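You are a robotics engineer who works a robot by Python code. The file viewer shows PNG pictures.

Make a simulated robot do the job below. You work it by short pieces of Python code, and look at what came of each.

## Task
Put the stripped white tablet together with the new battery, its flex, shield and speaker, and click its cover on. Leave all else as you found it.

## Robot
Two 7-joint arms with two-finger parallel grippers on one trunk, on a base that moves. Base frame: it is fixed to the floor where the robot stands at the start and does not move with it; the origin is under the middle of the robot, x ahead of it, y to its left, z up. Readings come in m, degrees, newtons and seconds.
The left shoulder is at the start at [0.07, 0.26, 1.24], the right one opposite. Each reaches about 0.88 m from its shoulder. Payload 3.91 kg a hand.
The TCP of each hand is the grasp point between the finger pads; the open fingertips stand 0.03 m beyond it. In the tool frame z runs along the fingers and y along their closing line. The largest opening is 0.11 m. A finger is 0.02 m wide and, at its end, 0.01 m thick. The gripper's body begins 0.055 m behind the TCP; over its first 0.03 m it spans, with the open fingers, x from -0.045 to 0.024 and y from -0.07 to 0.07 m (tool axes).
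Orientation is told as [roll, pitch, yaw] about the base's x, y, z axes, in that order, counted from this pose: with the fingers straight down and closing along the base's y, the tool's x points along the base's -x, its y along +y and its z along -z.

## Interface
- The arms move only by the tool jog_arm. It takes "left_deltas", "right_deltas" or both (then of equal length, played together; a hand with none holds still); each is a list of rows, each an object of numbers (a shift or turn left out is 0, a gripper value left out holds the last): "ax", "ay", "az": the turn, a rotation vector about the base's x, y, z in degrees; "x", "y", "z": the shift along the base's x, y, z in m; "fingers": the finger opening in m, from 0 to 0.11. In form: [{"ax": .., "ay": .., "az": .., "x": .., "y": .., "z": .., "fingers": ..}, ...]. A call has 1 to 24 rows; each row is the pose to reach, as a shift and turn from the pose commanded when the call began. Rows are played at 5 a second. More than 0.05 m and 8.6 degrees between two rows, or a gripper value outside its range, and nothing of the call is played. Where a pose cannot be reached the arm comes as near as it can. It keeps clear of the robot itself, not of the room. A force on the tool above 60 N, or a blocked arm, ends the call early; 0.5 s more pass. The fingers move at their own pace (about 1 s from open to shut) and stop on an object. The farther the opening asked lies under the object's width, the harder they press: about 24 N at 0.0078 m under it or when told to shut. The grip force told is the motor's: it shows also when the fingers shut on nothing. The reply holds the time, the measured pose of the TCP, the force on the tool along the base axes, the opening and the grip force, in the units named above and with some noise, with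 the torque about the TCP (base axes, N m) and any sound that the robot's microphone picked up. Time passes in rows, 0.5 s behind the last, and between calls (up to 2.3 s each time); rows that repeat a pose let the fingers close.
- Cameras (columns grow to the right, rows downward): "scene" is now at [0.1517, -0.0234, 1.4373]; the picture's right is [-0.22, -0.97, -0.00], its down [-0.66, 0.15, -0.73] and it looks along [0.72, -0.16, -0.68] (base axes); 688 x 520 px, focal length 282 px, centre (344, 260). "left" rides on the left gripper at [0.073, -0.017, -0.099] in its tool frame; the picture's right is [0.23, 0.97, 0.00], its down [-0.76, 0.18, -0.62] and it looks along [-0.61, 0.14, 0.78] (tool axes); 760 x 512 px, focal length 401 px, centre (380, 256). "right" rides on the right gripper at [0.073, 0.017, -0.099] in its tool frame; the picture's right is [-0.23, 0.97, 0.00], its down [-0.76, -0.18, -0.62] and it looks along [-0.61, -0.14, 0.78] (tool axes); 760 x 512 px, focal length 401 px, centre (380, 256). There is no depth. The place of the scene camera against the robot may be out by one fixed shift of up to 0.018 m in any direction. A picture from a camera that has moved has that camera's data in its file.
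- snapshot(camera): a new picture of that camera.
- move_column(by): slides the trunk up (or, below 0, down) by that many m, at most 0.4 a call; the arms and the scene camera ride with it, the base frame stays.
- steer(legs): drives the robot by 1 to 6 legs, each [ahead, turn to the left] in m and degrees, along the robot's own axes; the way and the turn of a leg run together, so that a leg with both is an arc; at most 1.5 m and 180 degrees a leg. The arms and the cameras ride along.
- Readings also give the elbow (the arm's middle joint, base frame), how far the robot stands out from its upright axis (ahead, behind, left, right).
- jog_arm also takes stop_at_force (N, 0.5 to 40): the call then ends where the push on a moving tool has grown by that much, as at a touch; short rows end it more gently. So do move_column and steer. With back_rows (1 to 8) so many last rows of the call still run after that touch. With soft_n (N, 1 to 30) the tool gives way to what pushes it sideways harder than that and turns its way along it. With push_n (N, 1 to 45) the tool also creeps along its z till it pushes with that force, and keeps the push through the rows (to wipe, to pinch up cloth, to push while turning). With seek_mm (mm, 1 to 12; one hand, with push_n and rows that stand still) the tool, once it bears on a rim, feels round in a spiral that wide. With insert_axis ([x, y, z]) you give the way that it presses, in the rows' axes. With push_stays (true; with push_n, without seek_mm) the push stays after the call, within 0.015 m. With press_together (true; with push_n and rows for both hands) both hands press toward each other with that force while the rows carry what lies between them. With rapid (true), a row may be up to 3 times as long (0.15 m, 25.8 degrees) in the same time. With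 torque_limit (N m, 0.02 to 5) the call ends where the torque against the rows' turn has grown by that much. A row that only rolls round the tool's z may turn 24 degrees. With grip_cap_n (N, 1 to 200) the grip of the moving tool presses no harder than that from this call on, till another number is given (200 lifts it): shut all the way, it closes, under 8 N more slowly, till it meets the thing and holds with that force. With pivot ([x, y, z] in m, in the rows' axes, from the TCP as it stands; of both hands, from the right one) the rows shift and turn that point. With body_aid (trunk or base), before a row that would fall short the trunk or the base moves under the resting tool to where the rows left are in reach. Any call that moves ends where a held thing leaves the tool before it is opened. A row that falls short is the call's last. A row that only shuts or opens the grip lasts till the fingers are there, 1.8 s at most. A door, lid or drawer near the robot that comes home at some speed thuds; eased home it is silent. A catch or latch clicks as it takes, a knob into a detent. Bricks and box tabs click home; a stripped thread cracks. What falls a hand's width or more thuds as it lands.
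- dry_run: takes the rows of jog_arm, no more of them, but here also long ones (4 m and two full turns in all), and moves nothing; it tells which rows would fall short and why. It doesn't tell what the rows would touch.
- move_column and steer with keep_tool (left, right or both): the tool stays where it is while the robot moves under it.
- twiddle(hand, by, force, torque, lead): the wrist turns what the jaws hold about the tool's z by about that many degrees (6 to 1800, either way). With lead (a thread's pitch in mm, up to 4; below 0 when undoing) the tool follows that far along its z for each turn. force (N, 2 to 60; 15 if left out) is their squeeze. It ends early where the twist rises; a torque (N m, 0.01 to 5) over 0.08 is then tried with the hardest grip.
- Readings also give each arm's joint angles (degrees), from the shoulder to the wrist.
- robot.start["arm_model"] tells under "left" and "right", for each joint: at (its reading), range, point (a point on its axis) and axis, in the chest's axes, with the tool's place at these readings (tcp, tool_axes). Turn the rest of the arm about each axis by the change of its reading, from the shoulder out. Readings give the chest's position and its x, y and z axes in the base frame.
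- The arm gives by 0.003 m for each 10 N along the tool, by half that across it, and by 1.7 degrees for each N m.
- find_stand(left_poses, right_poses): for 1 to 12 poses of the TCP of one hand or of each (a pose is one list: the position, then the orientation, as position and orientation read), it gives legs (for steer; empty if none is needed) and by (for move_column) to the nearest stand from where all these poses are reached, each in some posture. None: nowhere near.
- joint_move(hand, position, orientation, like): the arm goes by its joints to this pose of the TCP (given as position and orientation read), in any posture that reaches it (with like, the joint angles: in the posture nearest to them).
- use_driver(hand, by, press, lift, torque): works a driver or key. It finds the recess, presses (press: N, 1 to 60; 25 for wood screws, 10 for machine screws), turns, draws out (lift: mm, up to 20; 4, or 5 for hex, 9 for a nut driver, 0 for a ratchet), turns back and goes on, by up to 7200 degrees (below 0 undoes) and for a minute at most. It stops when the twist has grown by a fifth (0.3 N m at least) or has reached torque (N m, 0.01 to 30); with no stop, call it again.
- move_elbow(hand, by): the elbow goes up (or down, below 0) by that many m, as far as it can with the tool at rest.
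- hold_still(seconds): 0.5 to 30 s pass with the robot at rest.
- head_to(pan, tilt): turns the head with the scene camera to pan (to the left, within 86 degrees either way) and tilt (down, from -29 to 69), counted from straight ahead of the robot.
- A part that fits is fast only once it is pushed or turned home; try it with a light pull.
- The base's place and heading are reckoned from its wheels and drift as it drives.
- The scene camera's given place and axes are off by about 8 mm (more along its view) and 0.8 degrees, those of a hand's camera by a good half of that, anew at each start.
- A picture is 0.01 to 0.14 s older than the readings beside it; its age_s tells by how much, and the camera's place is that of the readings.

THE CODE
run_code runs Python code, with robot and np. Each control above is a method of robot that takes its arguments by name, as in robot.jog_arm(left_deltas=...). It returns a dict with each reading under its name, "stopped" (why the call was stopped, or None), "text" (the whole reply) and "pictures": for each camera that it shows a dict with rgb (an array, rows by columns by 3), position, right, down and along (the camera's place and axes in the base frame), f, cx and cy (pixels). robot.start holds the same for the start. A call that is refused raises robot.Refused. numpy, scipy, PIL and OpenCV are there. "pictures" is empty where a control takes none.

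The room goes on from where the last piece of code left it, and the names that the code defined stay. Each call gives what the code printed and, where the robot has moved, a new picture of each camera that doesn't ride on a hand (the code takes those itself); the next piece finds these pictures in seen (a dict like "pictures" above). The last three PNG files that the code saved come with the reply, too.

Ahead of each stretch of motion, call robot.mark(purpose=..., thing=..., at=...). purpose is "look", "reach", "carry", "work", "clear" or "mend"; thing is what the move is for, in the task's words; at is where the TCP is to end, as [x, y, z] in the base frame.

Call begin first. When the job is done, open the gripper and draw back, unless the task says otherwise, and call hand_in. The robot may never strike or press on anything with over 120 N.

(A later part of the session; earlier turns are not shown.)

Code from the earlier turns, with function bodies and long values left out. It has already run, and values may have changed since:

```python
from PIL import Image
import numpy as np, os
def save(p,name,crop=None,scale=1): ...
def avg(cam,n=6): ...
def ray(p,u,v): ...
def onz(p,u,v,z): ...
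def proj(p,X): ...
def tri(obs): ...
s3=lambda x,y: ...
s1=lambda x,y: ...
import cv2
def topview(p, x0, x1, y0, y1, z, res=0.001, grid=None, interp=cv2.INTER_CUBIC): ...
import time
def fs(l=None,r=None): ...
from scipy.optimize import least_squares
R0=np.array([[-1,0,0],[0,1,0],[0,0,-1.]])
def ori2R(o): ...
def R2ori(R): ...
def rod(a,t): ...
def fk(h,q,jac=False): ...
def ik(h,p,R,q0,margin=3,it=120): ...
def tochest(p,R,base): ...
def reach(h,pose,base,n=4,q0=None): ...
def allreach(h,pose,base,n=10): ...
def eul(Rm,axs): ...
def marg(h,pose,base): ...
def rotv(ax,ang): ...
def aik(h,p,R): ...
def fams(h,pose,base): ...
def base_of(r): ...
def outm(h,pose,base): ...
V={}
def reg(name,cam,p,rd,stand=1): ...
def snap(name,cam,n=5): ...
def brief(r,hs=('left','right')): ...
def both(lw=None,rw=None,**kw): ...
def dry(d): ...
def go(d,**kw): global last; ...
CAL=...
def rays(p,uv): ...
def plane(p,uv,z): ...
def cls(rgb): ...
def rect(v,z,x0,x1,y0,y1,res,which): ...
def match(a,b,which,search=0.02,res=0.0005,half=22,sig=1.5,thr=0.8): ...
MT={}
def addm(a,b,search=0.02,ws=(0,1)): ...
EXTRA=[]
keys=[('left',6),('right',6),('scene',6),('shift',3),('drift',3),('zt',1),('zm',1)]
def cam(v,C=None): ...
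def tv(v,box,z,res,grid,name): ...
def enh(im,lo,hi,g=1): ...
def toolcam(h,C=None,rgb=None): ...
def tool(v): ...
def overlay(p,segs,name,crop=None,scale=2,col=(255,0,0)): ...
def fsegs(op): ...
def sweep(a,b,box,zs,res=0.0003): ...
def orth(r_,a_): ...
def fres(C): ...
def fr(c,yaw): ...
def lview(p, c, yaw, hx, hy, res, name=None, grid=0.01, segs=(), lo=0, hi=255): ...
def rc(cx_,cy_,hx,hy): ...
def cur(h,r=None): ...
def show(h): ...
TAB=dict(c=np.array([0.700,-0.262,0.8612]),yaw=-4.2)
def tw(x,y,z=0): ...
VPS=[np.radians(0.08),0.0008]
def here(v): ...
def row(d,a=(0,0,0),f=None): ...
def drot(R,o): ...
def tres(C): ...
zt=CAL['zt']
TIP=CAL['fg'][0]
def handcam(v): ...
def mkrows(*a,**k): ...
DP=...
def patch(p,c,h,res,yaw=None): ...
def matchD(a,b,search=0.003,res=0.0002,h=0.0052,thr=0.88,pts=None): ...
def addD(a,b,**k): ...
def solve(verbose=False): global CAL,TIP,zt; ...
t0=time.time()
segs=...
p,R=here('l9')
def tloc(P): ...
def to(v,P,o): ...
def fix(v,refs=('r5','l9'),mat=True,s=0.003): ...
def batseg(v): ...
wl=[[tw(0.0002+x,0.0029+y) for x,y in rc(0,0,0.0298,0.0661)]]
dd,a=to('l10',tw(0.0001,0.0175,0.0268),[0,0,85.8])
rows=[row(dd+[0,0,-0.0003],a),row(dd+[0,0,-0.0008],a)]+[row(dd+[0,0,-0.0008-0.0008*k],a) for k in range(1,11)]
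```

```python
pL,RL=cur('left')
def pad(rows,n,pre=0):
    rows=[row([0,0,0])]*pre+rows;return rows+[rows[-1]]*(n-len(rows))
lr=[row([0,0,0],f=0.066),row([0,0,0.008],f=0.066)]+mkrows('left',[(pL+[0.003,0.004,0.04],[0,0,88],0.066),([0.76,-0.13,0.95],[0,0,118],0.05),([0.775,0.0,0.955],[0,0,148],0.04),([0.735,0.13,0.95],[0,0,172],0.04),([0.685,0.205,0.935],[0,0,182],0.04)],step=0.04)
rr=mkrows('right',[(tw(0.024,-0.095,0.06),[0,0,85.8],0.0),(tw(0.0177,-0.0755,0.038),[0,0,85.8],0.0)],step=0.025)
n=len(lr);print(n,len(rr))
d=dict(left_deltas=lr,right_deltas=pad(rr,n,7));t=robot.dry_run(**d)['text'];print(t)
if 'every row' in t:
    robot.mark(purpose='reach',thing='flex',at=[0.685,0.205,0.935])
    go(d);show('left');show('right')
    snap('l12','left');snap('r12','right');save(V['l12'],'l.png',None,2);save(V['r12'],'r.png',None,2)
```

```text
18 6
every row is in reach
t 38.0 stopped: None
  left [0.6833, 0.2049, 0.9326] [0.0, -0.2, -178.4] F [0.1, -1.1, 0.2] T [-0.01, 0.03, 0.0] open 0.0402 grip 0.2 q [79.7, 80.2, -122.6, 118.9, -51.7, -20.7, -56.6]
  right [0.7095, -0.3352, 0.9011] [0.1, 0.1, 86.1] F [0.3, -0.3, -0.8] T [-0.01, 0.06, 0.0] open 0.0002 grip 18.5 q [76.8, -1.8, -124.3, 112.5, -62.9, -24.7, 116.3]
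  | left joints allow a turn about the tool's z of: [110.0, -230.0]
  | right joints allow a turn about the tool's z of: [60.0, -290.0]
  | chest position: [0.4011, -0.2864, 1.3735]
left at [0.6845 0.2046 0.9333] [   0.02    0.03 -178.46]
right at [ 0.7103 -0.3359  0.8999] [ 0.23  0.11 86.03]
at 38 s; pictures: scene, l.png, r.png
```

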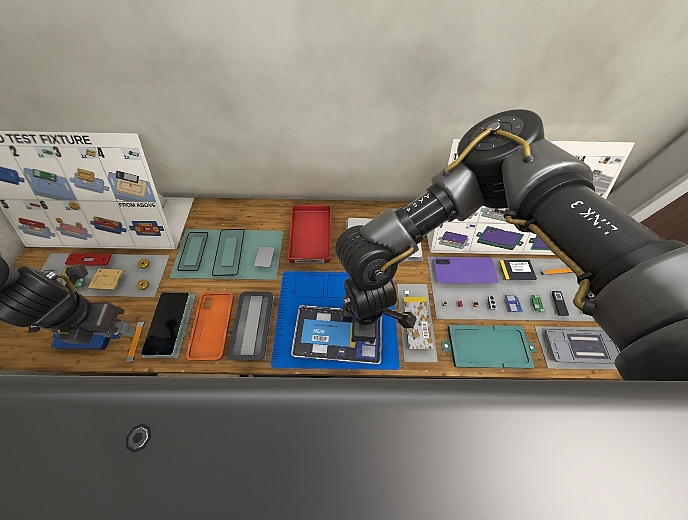

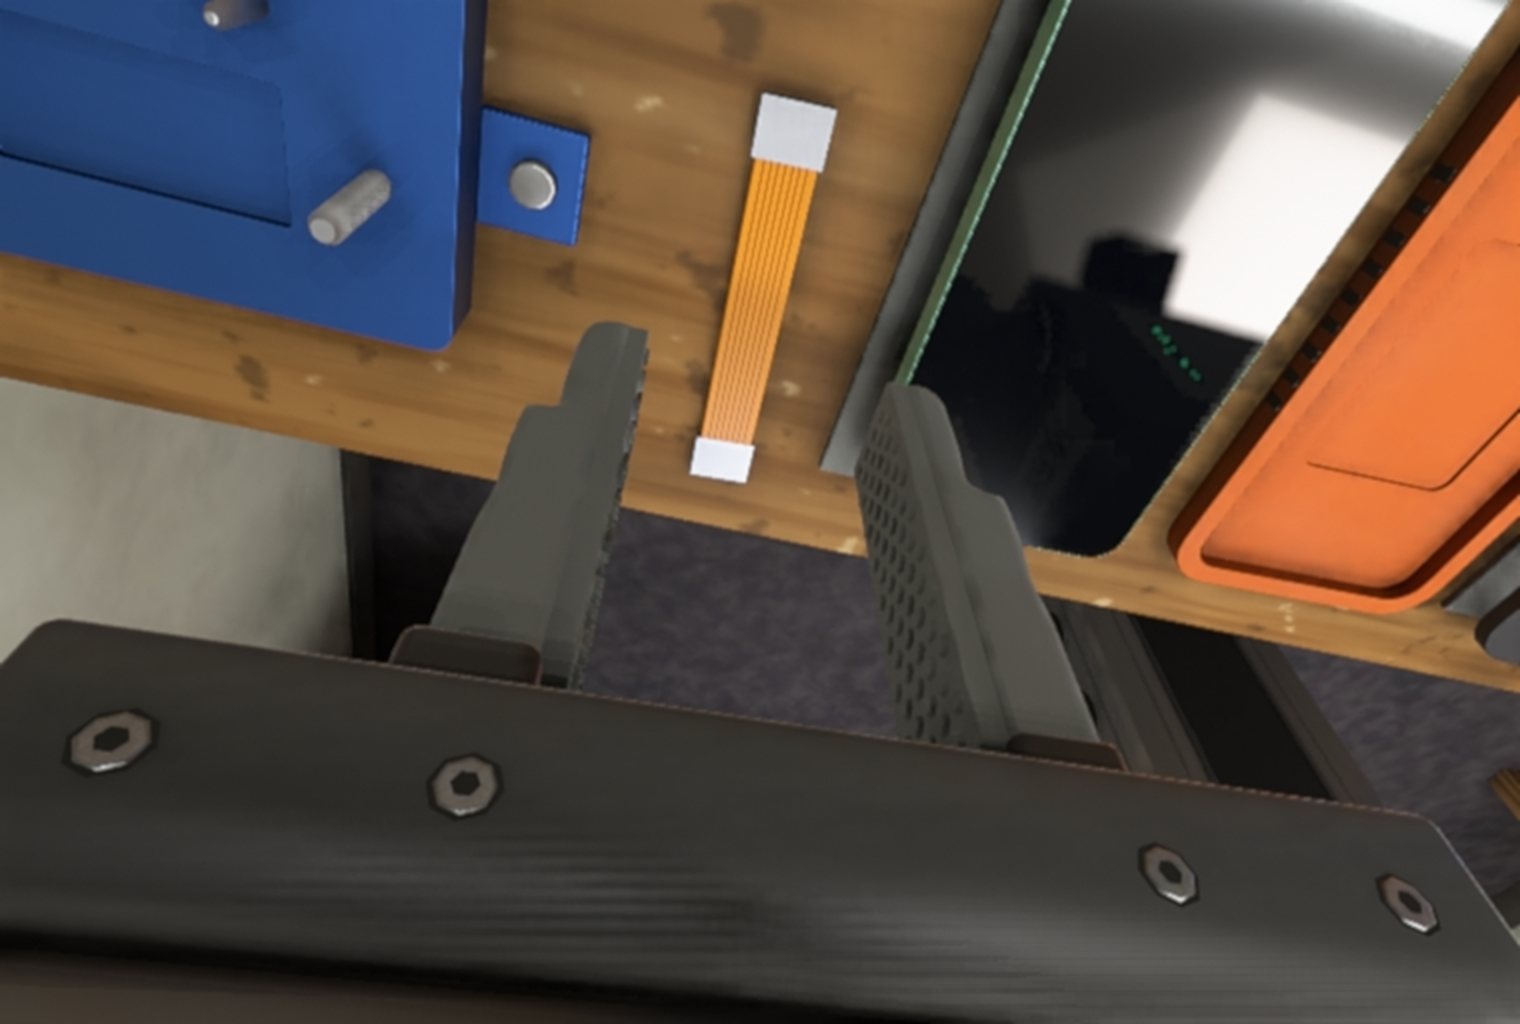

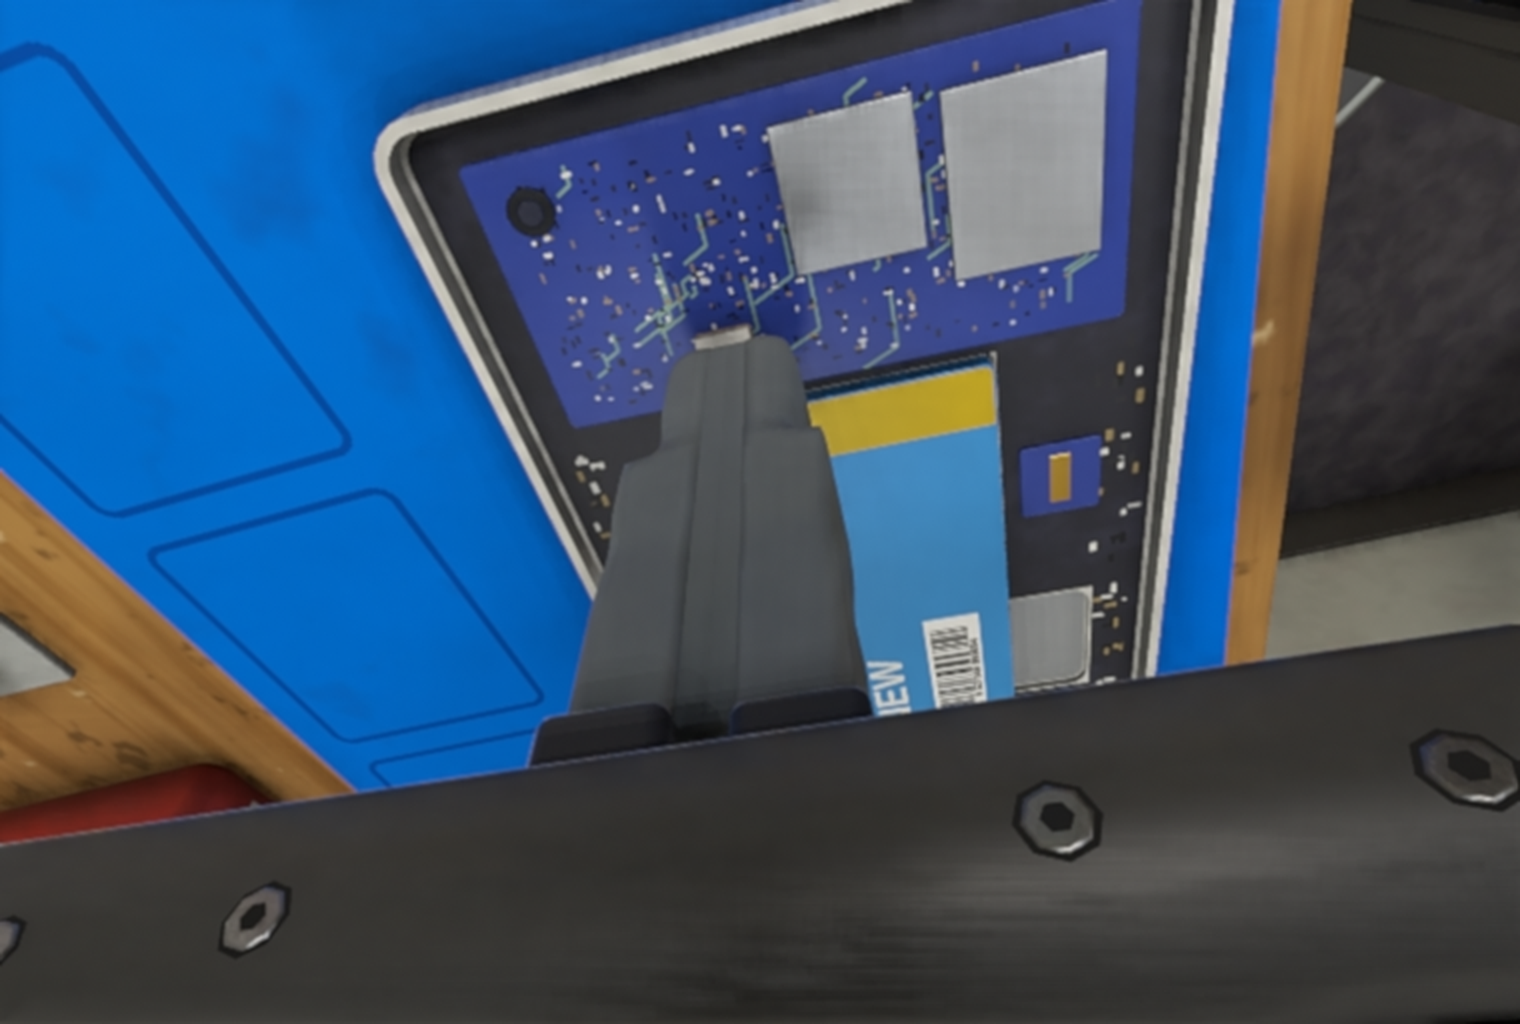

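```python
DP+= [(x,y) for x in(40,30,20,8,-5,-18,-32,-44) for y in(-72,-82)]
fix('r12',('r5','r9'))
dd,a=to('r12',tw(0.0177,-0.0752,0.0232+0.005),[0,0,85.8]);print(dd)
rows=[row(dd*[1,1,0.6],a),row(dd,a)]+[row(dd+[0,0,-0.001*k],a) for k in range(1,10)]
rows+=[row(dd+[0,0,-0.009+0.008],a),row(dd+[0,-0.003,-0.009+0.025],a)]
robot.mark(purpose='work',thing="new battery's plug",at=list(tw(0.0177,-0.0752,0.026)))
go(dict(right_deltas=rows),stop_at_force=9,back_rows=2);show('right')
snap('r13','right');save(V['r13'],'r.png',None,2)
```

```text
r12 r5 12 [-0.02  0.38] [0.16 0.55]
r12 r9 7 [-0.1   0.65] [0.23 0.31]
left rot [-0.21  0.55 -0.24] mm [-1.1  1.  -0.3] | right rot [-0.28 -0.07  0.24] mm [3.  1.6 6.6] | zt 0.8566 zm 0.8586 zd 0.8627 fg [0.0231 0.0096 0.0011]
('r12', 'r5', 2) 12 0.21; ('r12', 'r5', 1) 9 0.11; ('r12', 'r9', 2) 7 0.15; ('r12', 'r9', 1) 6 0.1; [('r12', array([ 0.08, -0.05, -0.02]), array([-0.1, -0.1,  0.5]))]
TCP in tablet frame mm [ 15.75 -72.96  37.79] [ 0.18  0.03 86.01]
[ 0.0018 -0.0024 -0.0096]
t 41.1 stopped: None
  right [0.7123, -0.3453, 0.914] [-0.4, 0.0, 85.6] F [0.5, -0.5, -0.4] T [0.0, 0.01, 0.02] open 0.0002 grip 18.4 q [78.1, -0.4, -123.5, 115.4, -64.2, -25.0, 118.3]
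  | right joints allow a turn about the tool's z of: [50.0, -290.0]
  | a touch in row 9; it went on from row 12
  | chest position: [0.4001, -0.2861, 1.3741]
right at [ 0.7122 -0.3453  0.9125] [-0.34 -0.01 85.53]
at 41 s; pictures: scene, r.png
```

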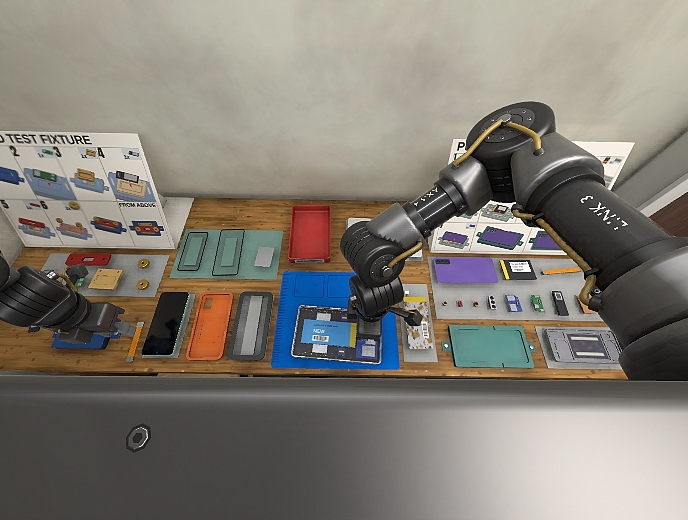

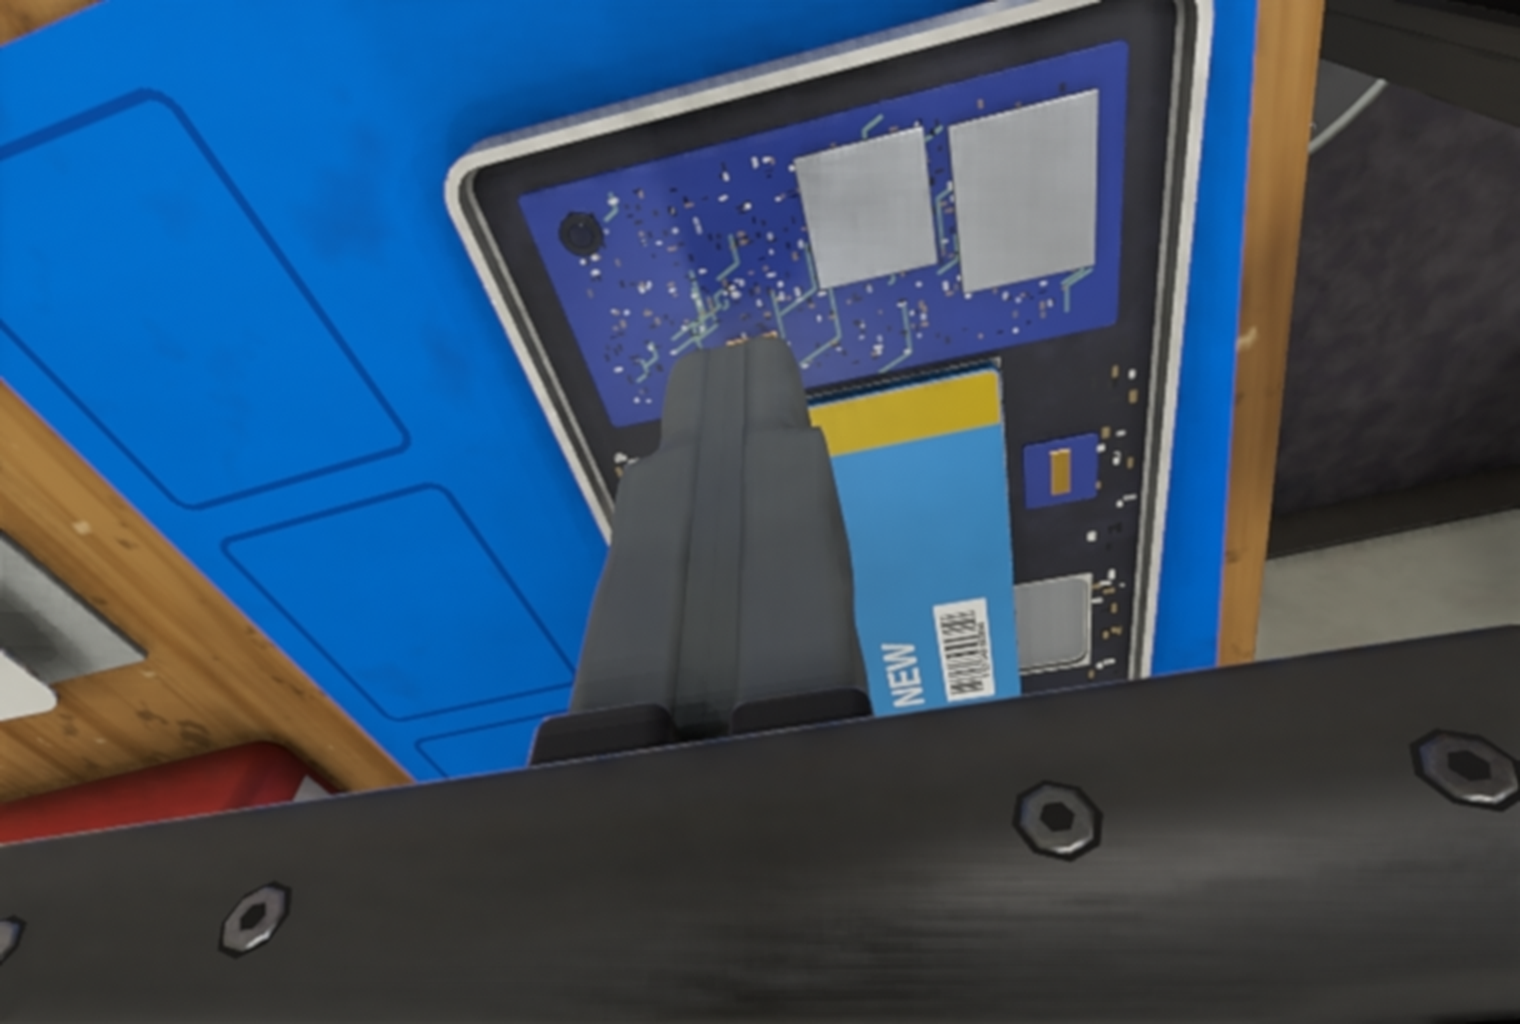

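```python
addm('l12','l0',0.006,ws=(0,));addm('l12','s2',0.006,ws=(0,));solve(['l12'])
lview(cam('l12'),[0.677,0.205,zt+0.003],-88,0.03,0.07,0.0001,'a.png');
save(V['l12'],'b.png',(320,30,440,260),5)
lview(cam('l0'),[0.677,0.205,zt+0.003],-88,0.03,0.07,0.0001,'c.png');
print(here('l12')[0])
```

```text
left rot [-0.2   0.52 -0.22] mm [-1.   1.1 -0.2] | right rot [-0.28 -0.09  0.26] mm [3.1 1.7 6.6] | zt 0.8569 zm 0.8588 zd 0.8629 fg [0.023  0.0096 0.001 ]
('l12', 'l0', 0) 6 0.2; ('l12', 's2', 0) 19 1.29; [('l12', array([0.03, 0.03, 0.08]), array([-1.2,  0.6, -1.4]))]
[0.6833 0.2051 0.9319]
at 41 s; pictures: a.png, b.png, c.png
```

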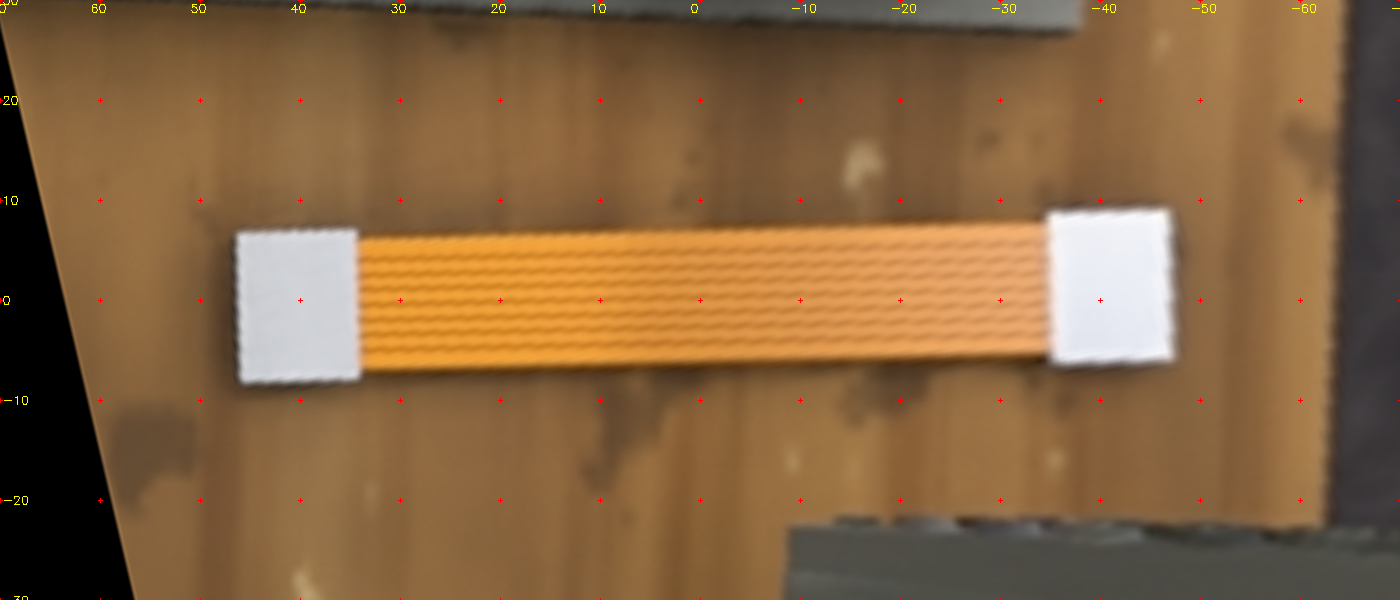

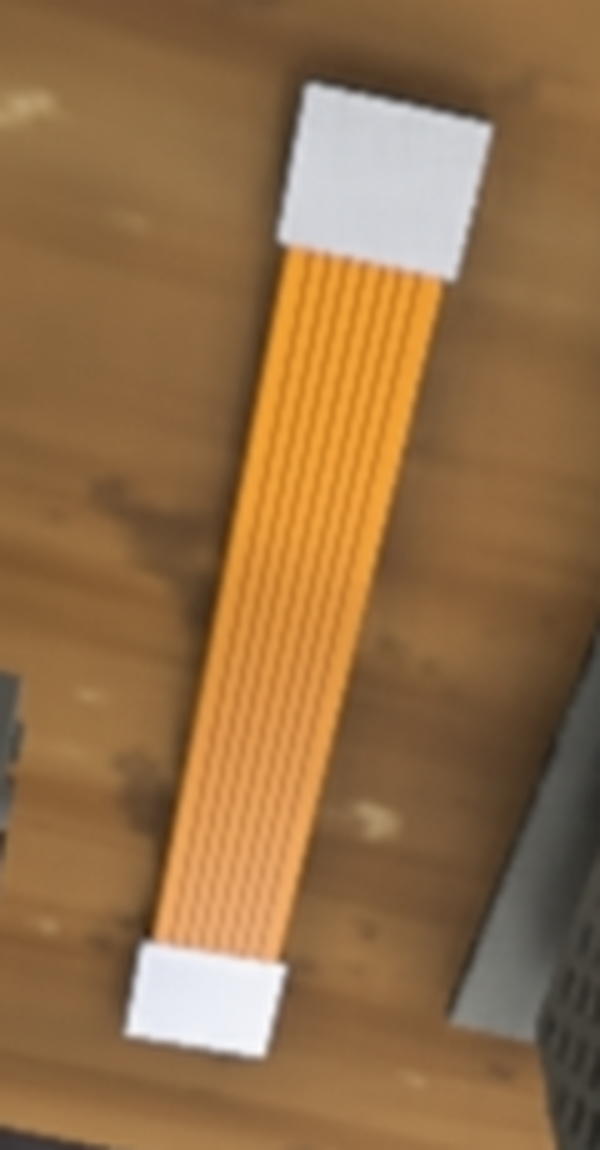

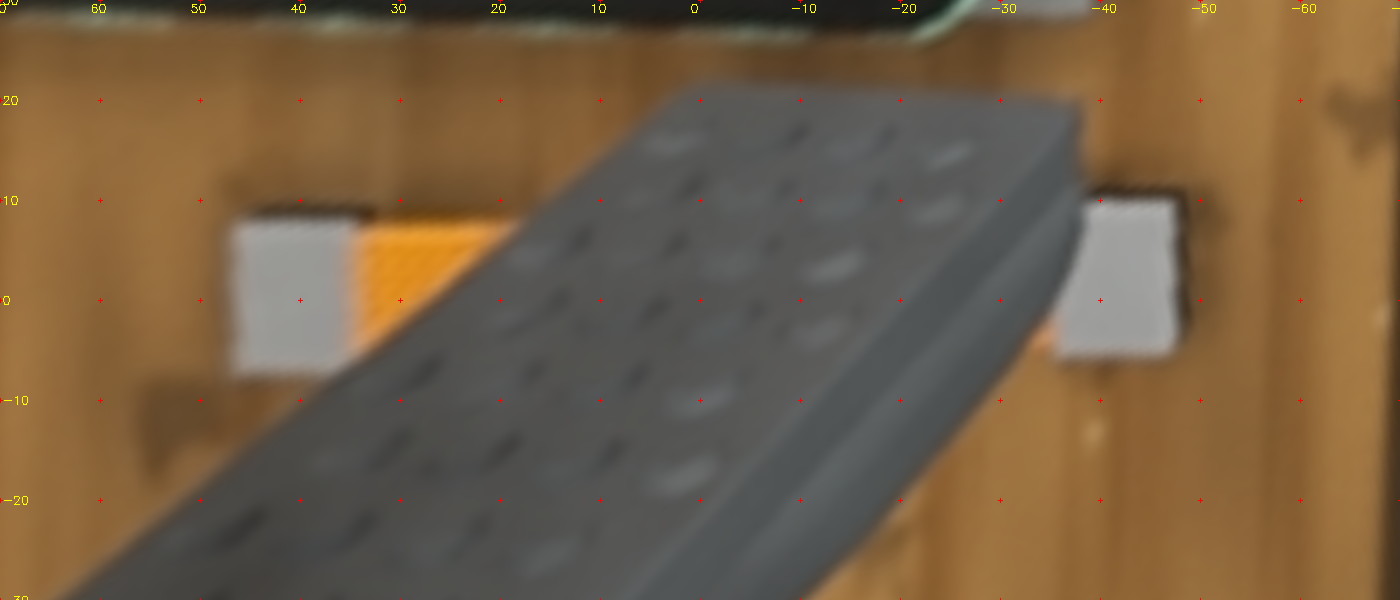

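```python
c,ex,ey=fr([0.677,0.205,0],-88);hd=c+ex*-0.0005+ey*0.0402;ax_=np.array([np.cos(np.radians(3.4)),np.sin(np.radians(3.4)),0])
G=hd+ax_*0.003;G[2]=zt+TIP;print(G)
dd,a=to('l12',G,[0,0,183.4]);print(dd,a)
rows=[row(dd*[0.3,0.3,0.12],a*.3,0.028),row(dd*[0.75,0.75,0.4],a*.75),row(dd*[1,1,0.7],a),row(dd+[0,0,0.007],a),row(dd+[0,0,0.004],a)]
robot.mark(purpose='reach',thing='flex',at=list(G))
go(dict(left_deltas=rows+[rows[-1]]));show('left')
snap('l13','left');addm('l13','l12',0.005,ws=(0,));solve(['l13']);p,R=here('l13');print(p,R2ori(R))
save(V['l13'],'l.png',None,2)
ims=[lview(cam(v),[0.677,0.205,zt+0.0022],-88,0.02,0.07,0.0001) for v in('l12','l13')]
Image.fromarray(np.vstack(ims)).save('a.png')
```

```text
[0.7202 0.2071 0.8798]
[ 0.0369  0.002  -0.0521] [-0.0098  0.0046  1.7773]
t 42.5 stopped: None
  left [0.7217, 0.2083, 0.8852] [-0.1, -0.3, -176.8] F [0.4, 0.4, 0.0] T [0.0, -0.02, 0.01] open 0.0289 grip 0.0 q [73.3, 71.7, -122.4, 107.0, -44.2, -17.6, -57.6]
  | left joints allow a turn about the tool's z of: [120.0, -230.0]
  | chest position: [0.4002, -0.2858, 1.3741]
left at [0.7201 0.2077 0.8837] [  -0.09   -0.12 -176.75]
left rot [-0.2   0.52 -0.22] mm [-1.   1.1 -0.2] | right rot [-0.28 -0.09  0.26] mm [3.1 1.7 6.6] | zt 0.8569 zm 0.8588 zd 0.8629 fg [0.023  0.0096 0.001 ]
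[]
[0.7201 0.2077 0.8837] [  -0.0929   -0.1241 -176.7501]
at 42 s; pictures: scene, l.png, a.png
```

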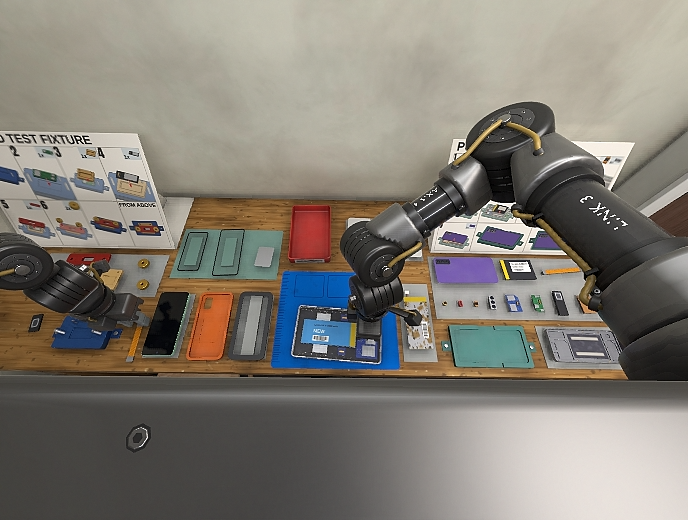

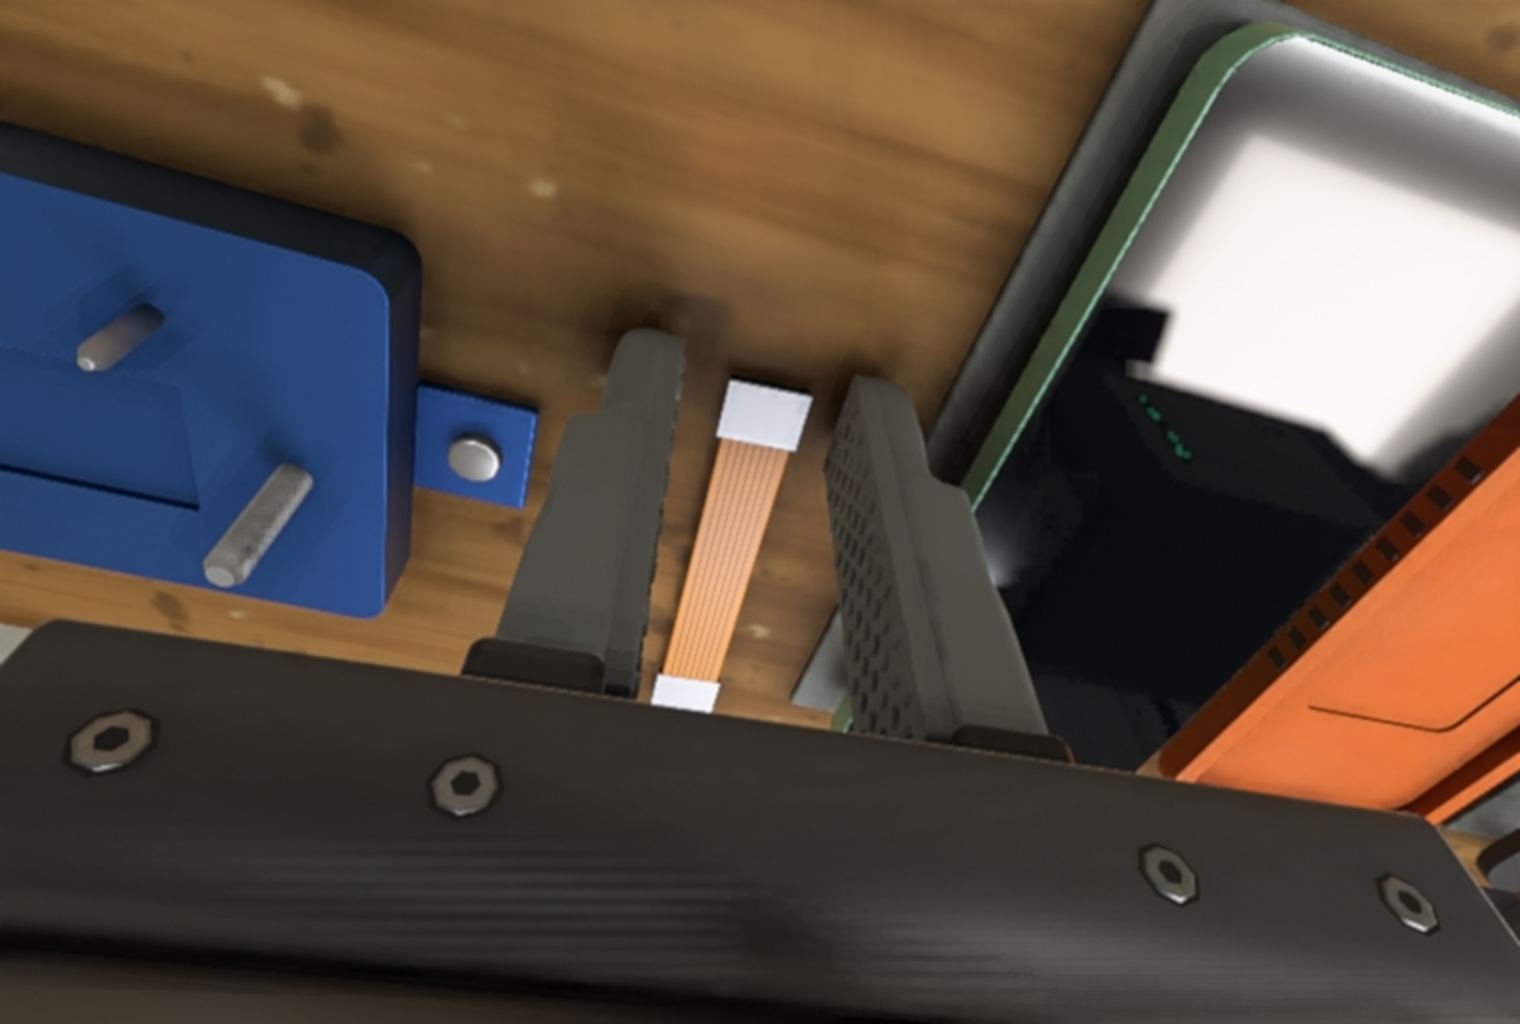

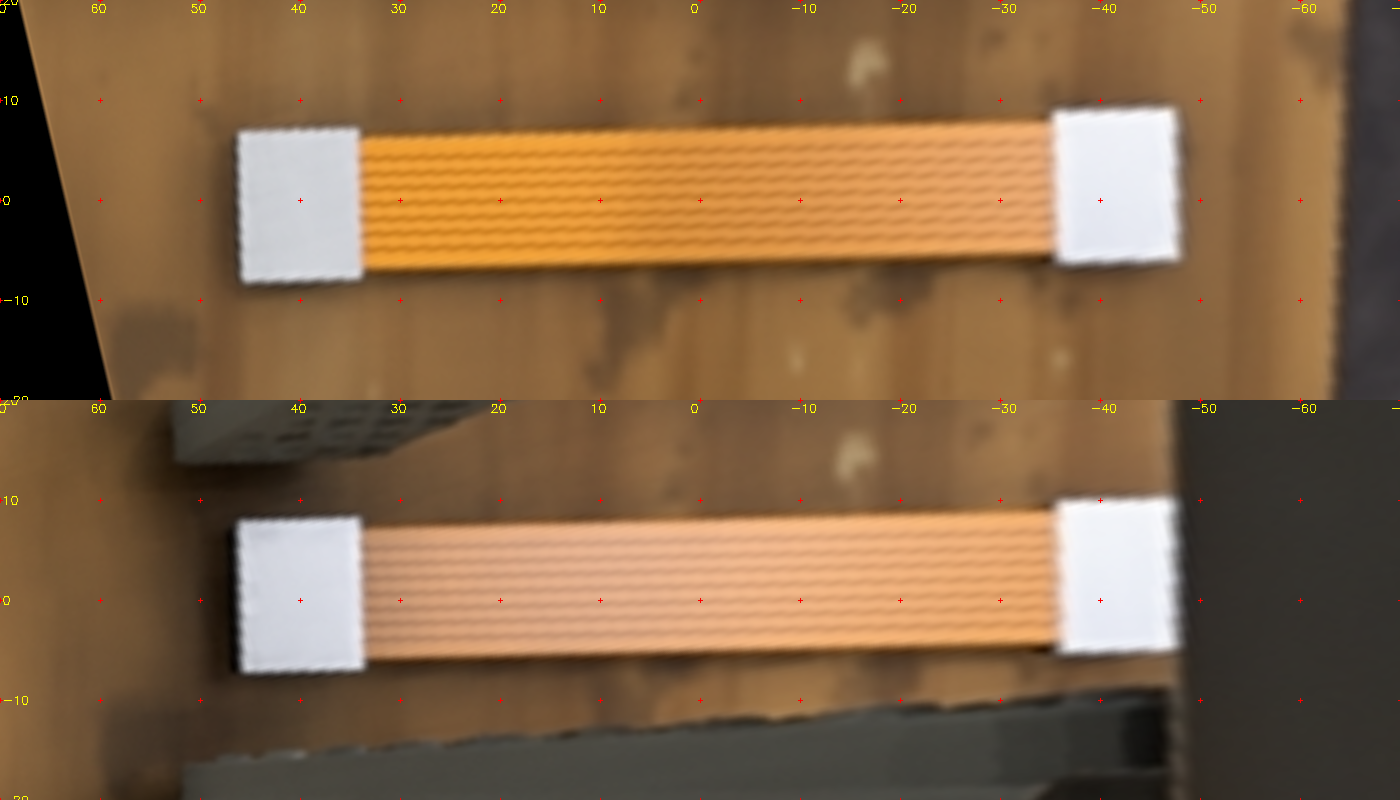

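```python
a=drot(R,[0,0,183.4]);d0=np.array([0,-0.0016,0])
rows=[row(d0+[0,0,-0.001],a,0.023)]+[row(d0+[0,0,-0.001-0.0008*k],a) for k in range(1,9)]
go(dict(left_deltas=rows),stop_at_force=2.2);show('left')
snap('l14','left')
lview(handcam('l14'),[0.04,0,-TIP+0.0024],90,0.02,0.07,0.0001,'a.png');
```

```text
t 44.7 stopped: stopped in row 9 (left hand): the force on the tool changed by as much as was asked; the commanded pose now lies on the row's line, as far along as the tool got
  left [0.7222, 0.206, 0.8803] [0.0, -0.3, -176.8] F [-0.4, 0.3, -0.2] T [-0.02, 0.03, 0.03] open 0.0232 grip 0.1 q [72.5, 71.0, -122.3, 106.5, -43.6, -17.8, -57.4]
  | left joints allow a turn about the tool's z of: [120.0, -230.0]
  | chest position: [0.4002, -0.286, 1.3741]
  | stopped in row 9 (left hand): the force on the tool changed by as much as was asked; the commanded pose now lies on the row's line, as far along as the tool got
left at [0.7219 0.2064 0.8795] [  -0.04   -0.12 -176.8 ]
at 45 s; pictures: scene, a.png
```

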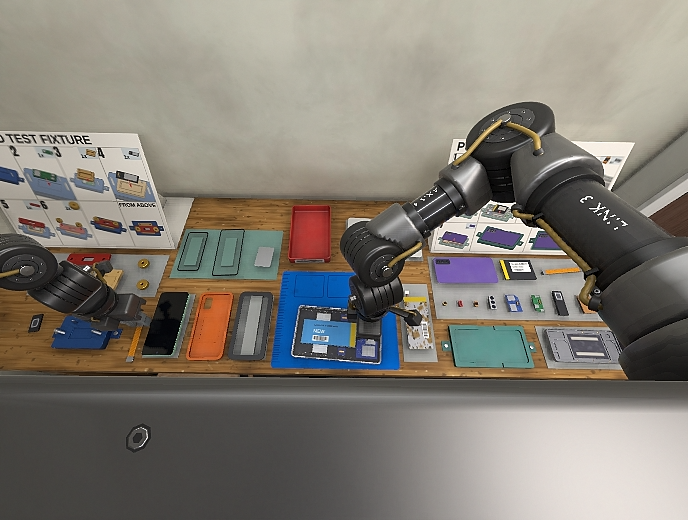

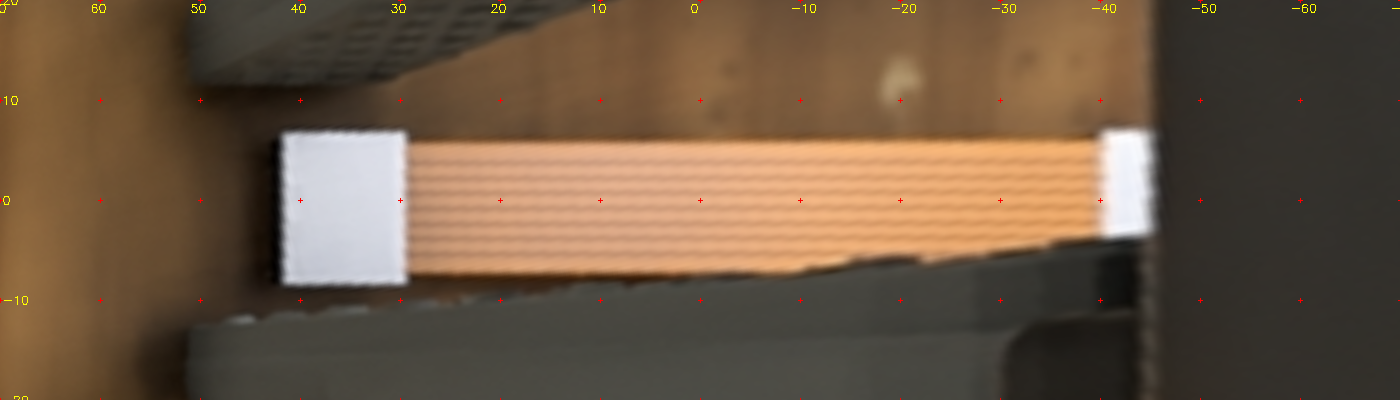

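```python
d0=np.array([0,0.0003,0.0])
rows=[row(d0,f=0.010),row(d0,f=0.010),row(d0+[0,0,0.005]),row(d0+[0.003,0,0.02]),row(d0+[0.012,-0.005,0.045])]
robot.mark(purpose='carry',thing='flex',at=list(tw(0.0455,-0.0308,0.0235)))
go(dict(left_deltas=rows));show('left')
snap('l15','left');snap('s15','scene');save(V['l15'],'l.png',(250,100,510,380),4)
lview(handcam('l15'),[0.04,0,-TIP+0.0024],90,0.02,0.07,0.0001,'a.png');
save(V['s15'],'s.png',(70,270,200,380),8)
```

```text
t 46.4 stopped: None
  left [0.7347, 0.2001, 0.9238] [0.0, -0.1, -176.2] F [0.0, -0.5, -0.1] T [-0.06, 0.03, -0.01] open 0.0144 grip 12.5 q [78.5, 73.4, -119.2, 111.3, -52.8, -16.7, -53.2]
  | left joints allow a turn about the tool's z of: [120.0, -220.0]
  | chest position: [0.4005, -0.2862, 1.3741]
left at [0.7342 0.2006 0.9237] [   0.05   -0.18 -176.13]
at 46 s; pictures: scene, l.png, a.png, s.png
```

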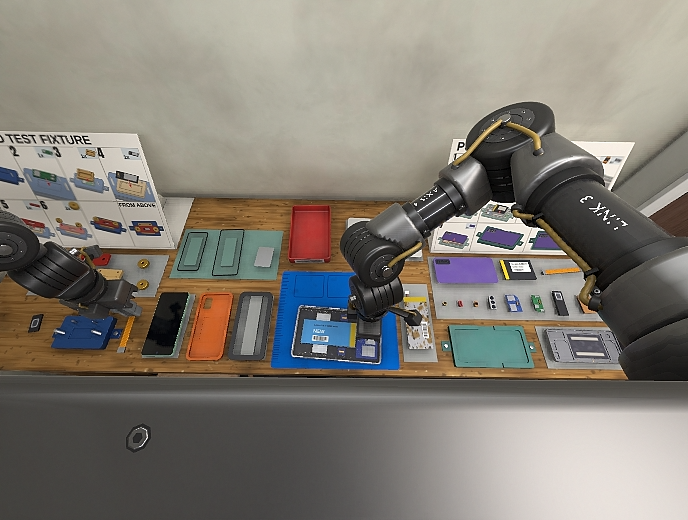

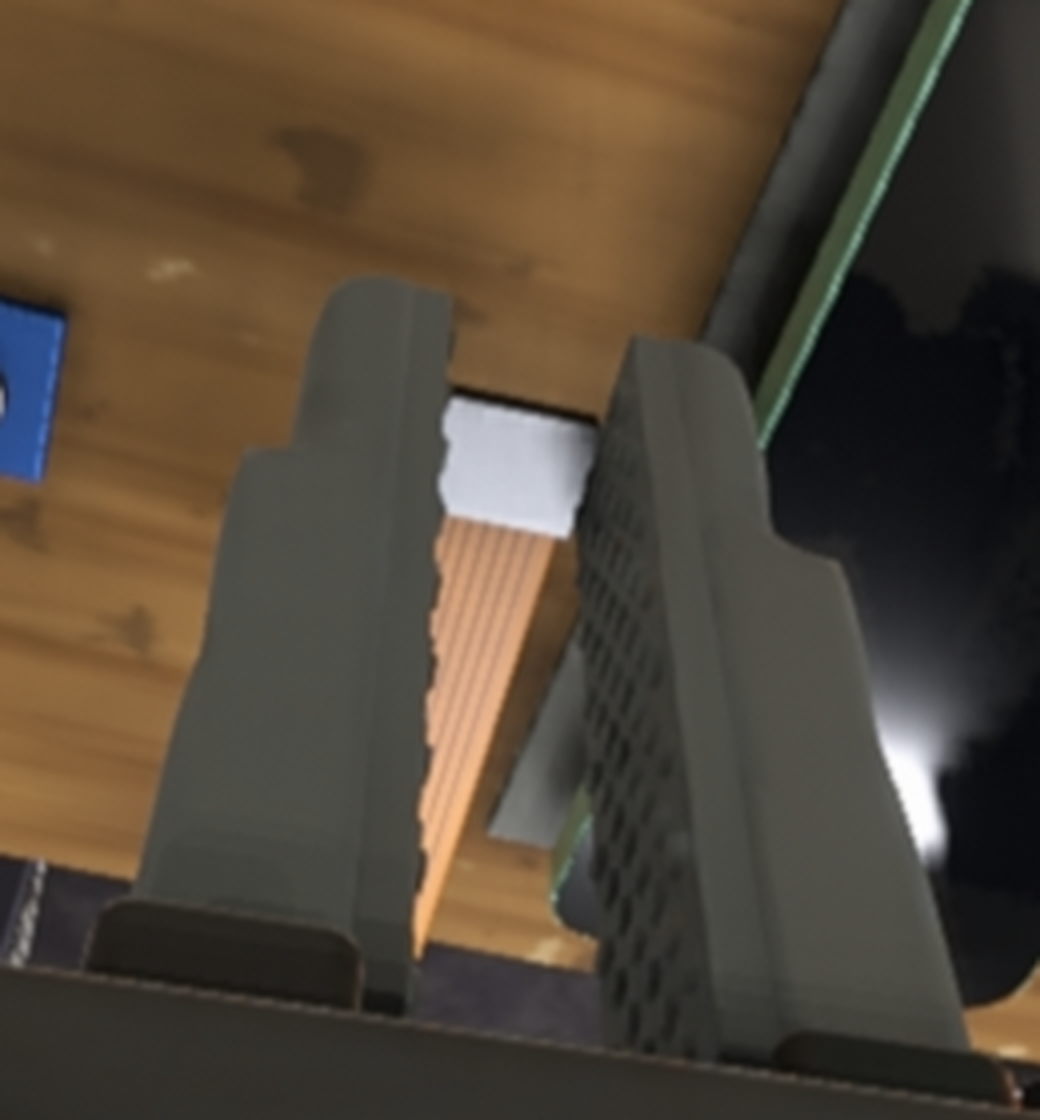

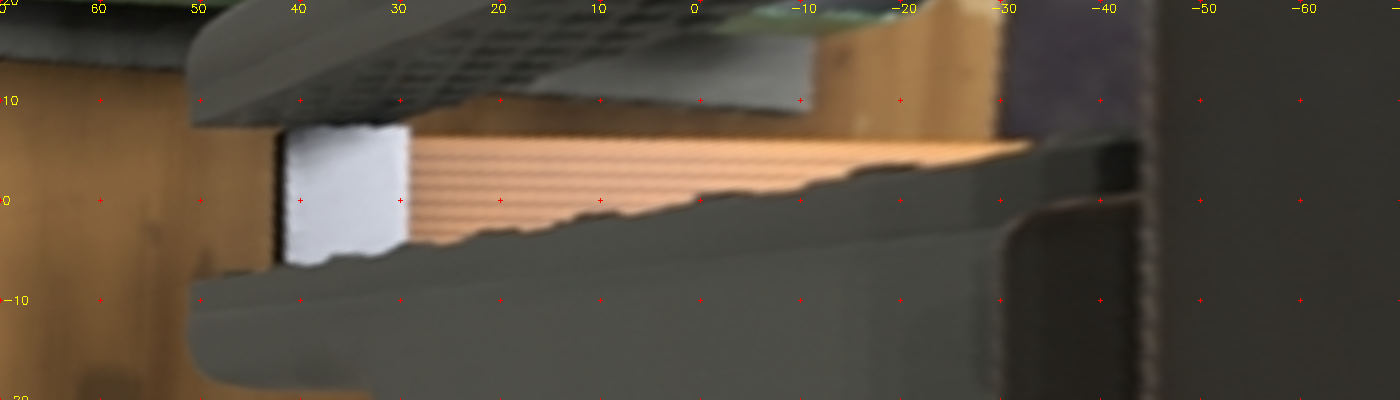

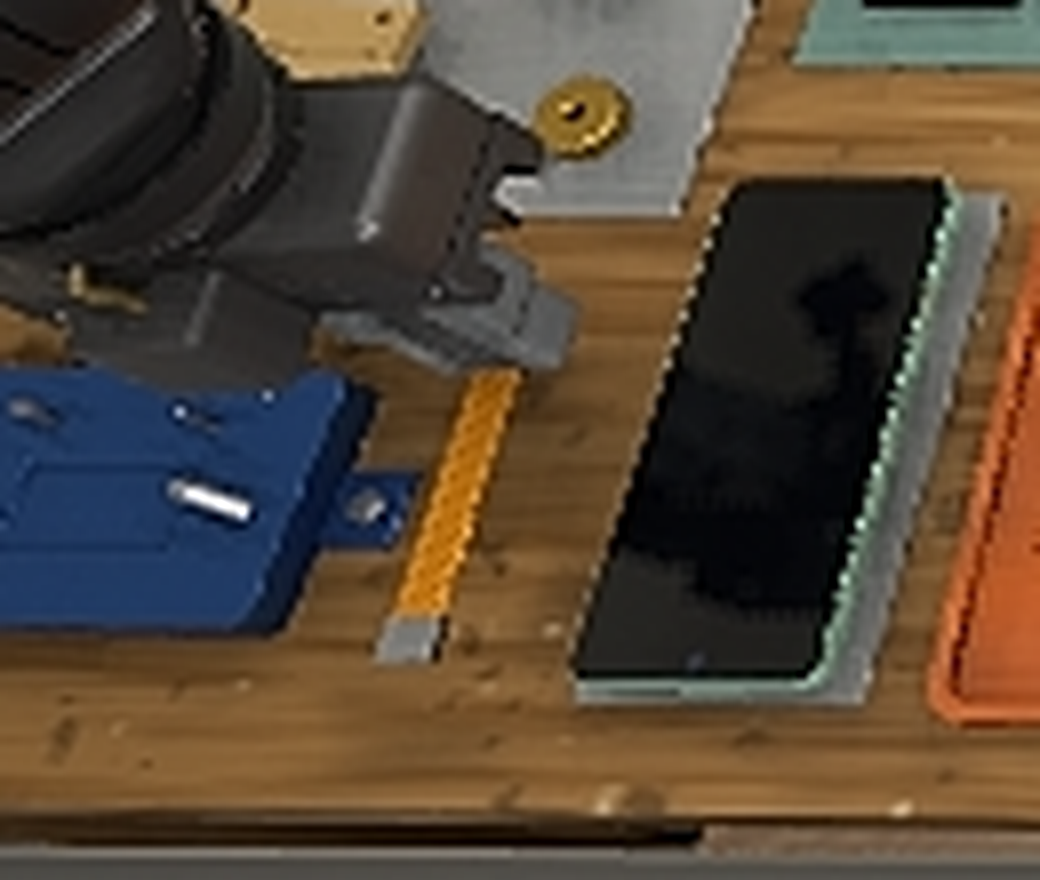

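```python
lr=mkrows('left',[([0.775,0.10,0.945],[0,0,182]),([0.795,-0.03,0.945],[0,0,180]),([0.775,-0.19,0.935],[0,0,177]),(tw(0.0457,-0.0308,0.045),[0,0,175.8]),(tw(0.0457,-0.0308,0.034),[0,0,175.8])],step=0.04)
lr+=[lr[-1]]
rr=mkrows('right',[([0.725,-0.38,0.935],[0,0,86],0.11),([0.735,-0.44,0.94],[0,0,86],0.11)],step=0.025)
d=dict(left_deltas=lr,right_deltas=pad(rr,len(lr)));t=robot.dry_run(**d)['text'];print(len(lr),t)
if 'every row' in t:
    go(d)
    snap('l16','left');snap('r16','right');save(V['l16'],'l.png',None,2);save(V['r16'],'r.png',None,2)
    fix('l16',('r5','l11','r12'));fix('r16',('r9','r5'))
```

```text
16 every row is in reach
t 50.0 stopped: None
  left [0.7402, -0.2954, 0.8992] [0.2, 0.0, 175.5] F [0.4, -0.1, 0.6] T [0.03, 0.01, 0.01] open 0.0144 grip 13.0 q [72.5, -6.1, -116.0, 98.8, -68.6, -20.8, 10.3]
  right [0.7326, -0.4405, 0.9406] [0.0, 0.1, 85.9] F [0.2, -0.2, -0.2] T [-0.02, -0.02, 0.01] open 0.11 grip 0.0 q [82.7, 16.2, -124.5, 125.0, -62.5, -26.0, 108.7]
  | left joints allow a turn about the tool's z of: [190.0, -160.0]
  | right joints allow a turn about the tool's z of: [60.0, -280.0]
  | chest position: [0.4013, -0.2853, 1.3745]
l16 r5 15 [ 0.13 -0.4 ] [0.78 0.3 ]
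l16 l11 7 [ 0.09 -0.64] [1.07 0.85]
l16 r12 6 [-0.82 -0.5 ] [0.64 0.12]
left rot [-0.21  0.49 -0.22] mm [-1.   1.1 -0.3] | right rot [-0.28 -0.1   0.26] mm [3.1 1.7 6.7] | zt 0.8568 zm 0.8587 zd 0.8628 fg [0.023  0.0096 0.001 ]
('l16', 'r5', 2) 15 0.18; ('l16', 'r5', 1) 7 0.09; ('l16', 'l11', 2) 7 0.16; ('l16', 'l11', 1) 4 3.38; ('l16', 'r12', 2) 6 0.18; ('l16', 'r12', 1) 6 0.13; [('l16', array([ 0.09,  0.05, -0.03]), array([ 0.7, -0.9,  0.8]))]
TCP in tablet frame mm [ 42.23 -30.86  34.41] [  0.13   0.   175.6 ]
r16 r9 16 [-0.49 -0.05] [0.19 0.85]
r16 r5 10 [-0.37 -0.73] [0.11 0.92]
left rot [-0.21  0.49 -0.22] mm [-1.   1.1 -0.3] | right rot [-0.29 -0.11  0.25] mm [3.1 1.7 6.6] | zt 0.8569 zm 0.8587 zd 0.8628 fg [0.0229 0.0096 0.001 ]
('r16', 'r9', 2) 16 0.19; ('r16', 'r9', 1) 12 0.11; ('r16', 'r5', 2) 10 0.52; ('r16', 'r5', 1) 13 0.23; [('r16', array([ 0.01, -0.02,  0.03]), array([-0.4, -0.6,  0.4]))]
TCP in tablet frame mm [  46.27 -175.61   77.18] [-0.02  0.03 85.9 ]
at 50 s; pictures: scene, l.png, r.png
```

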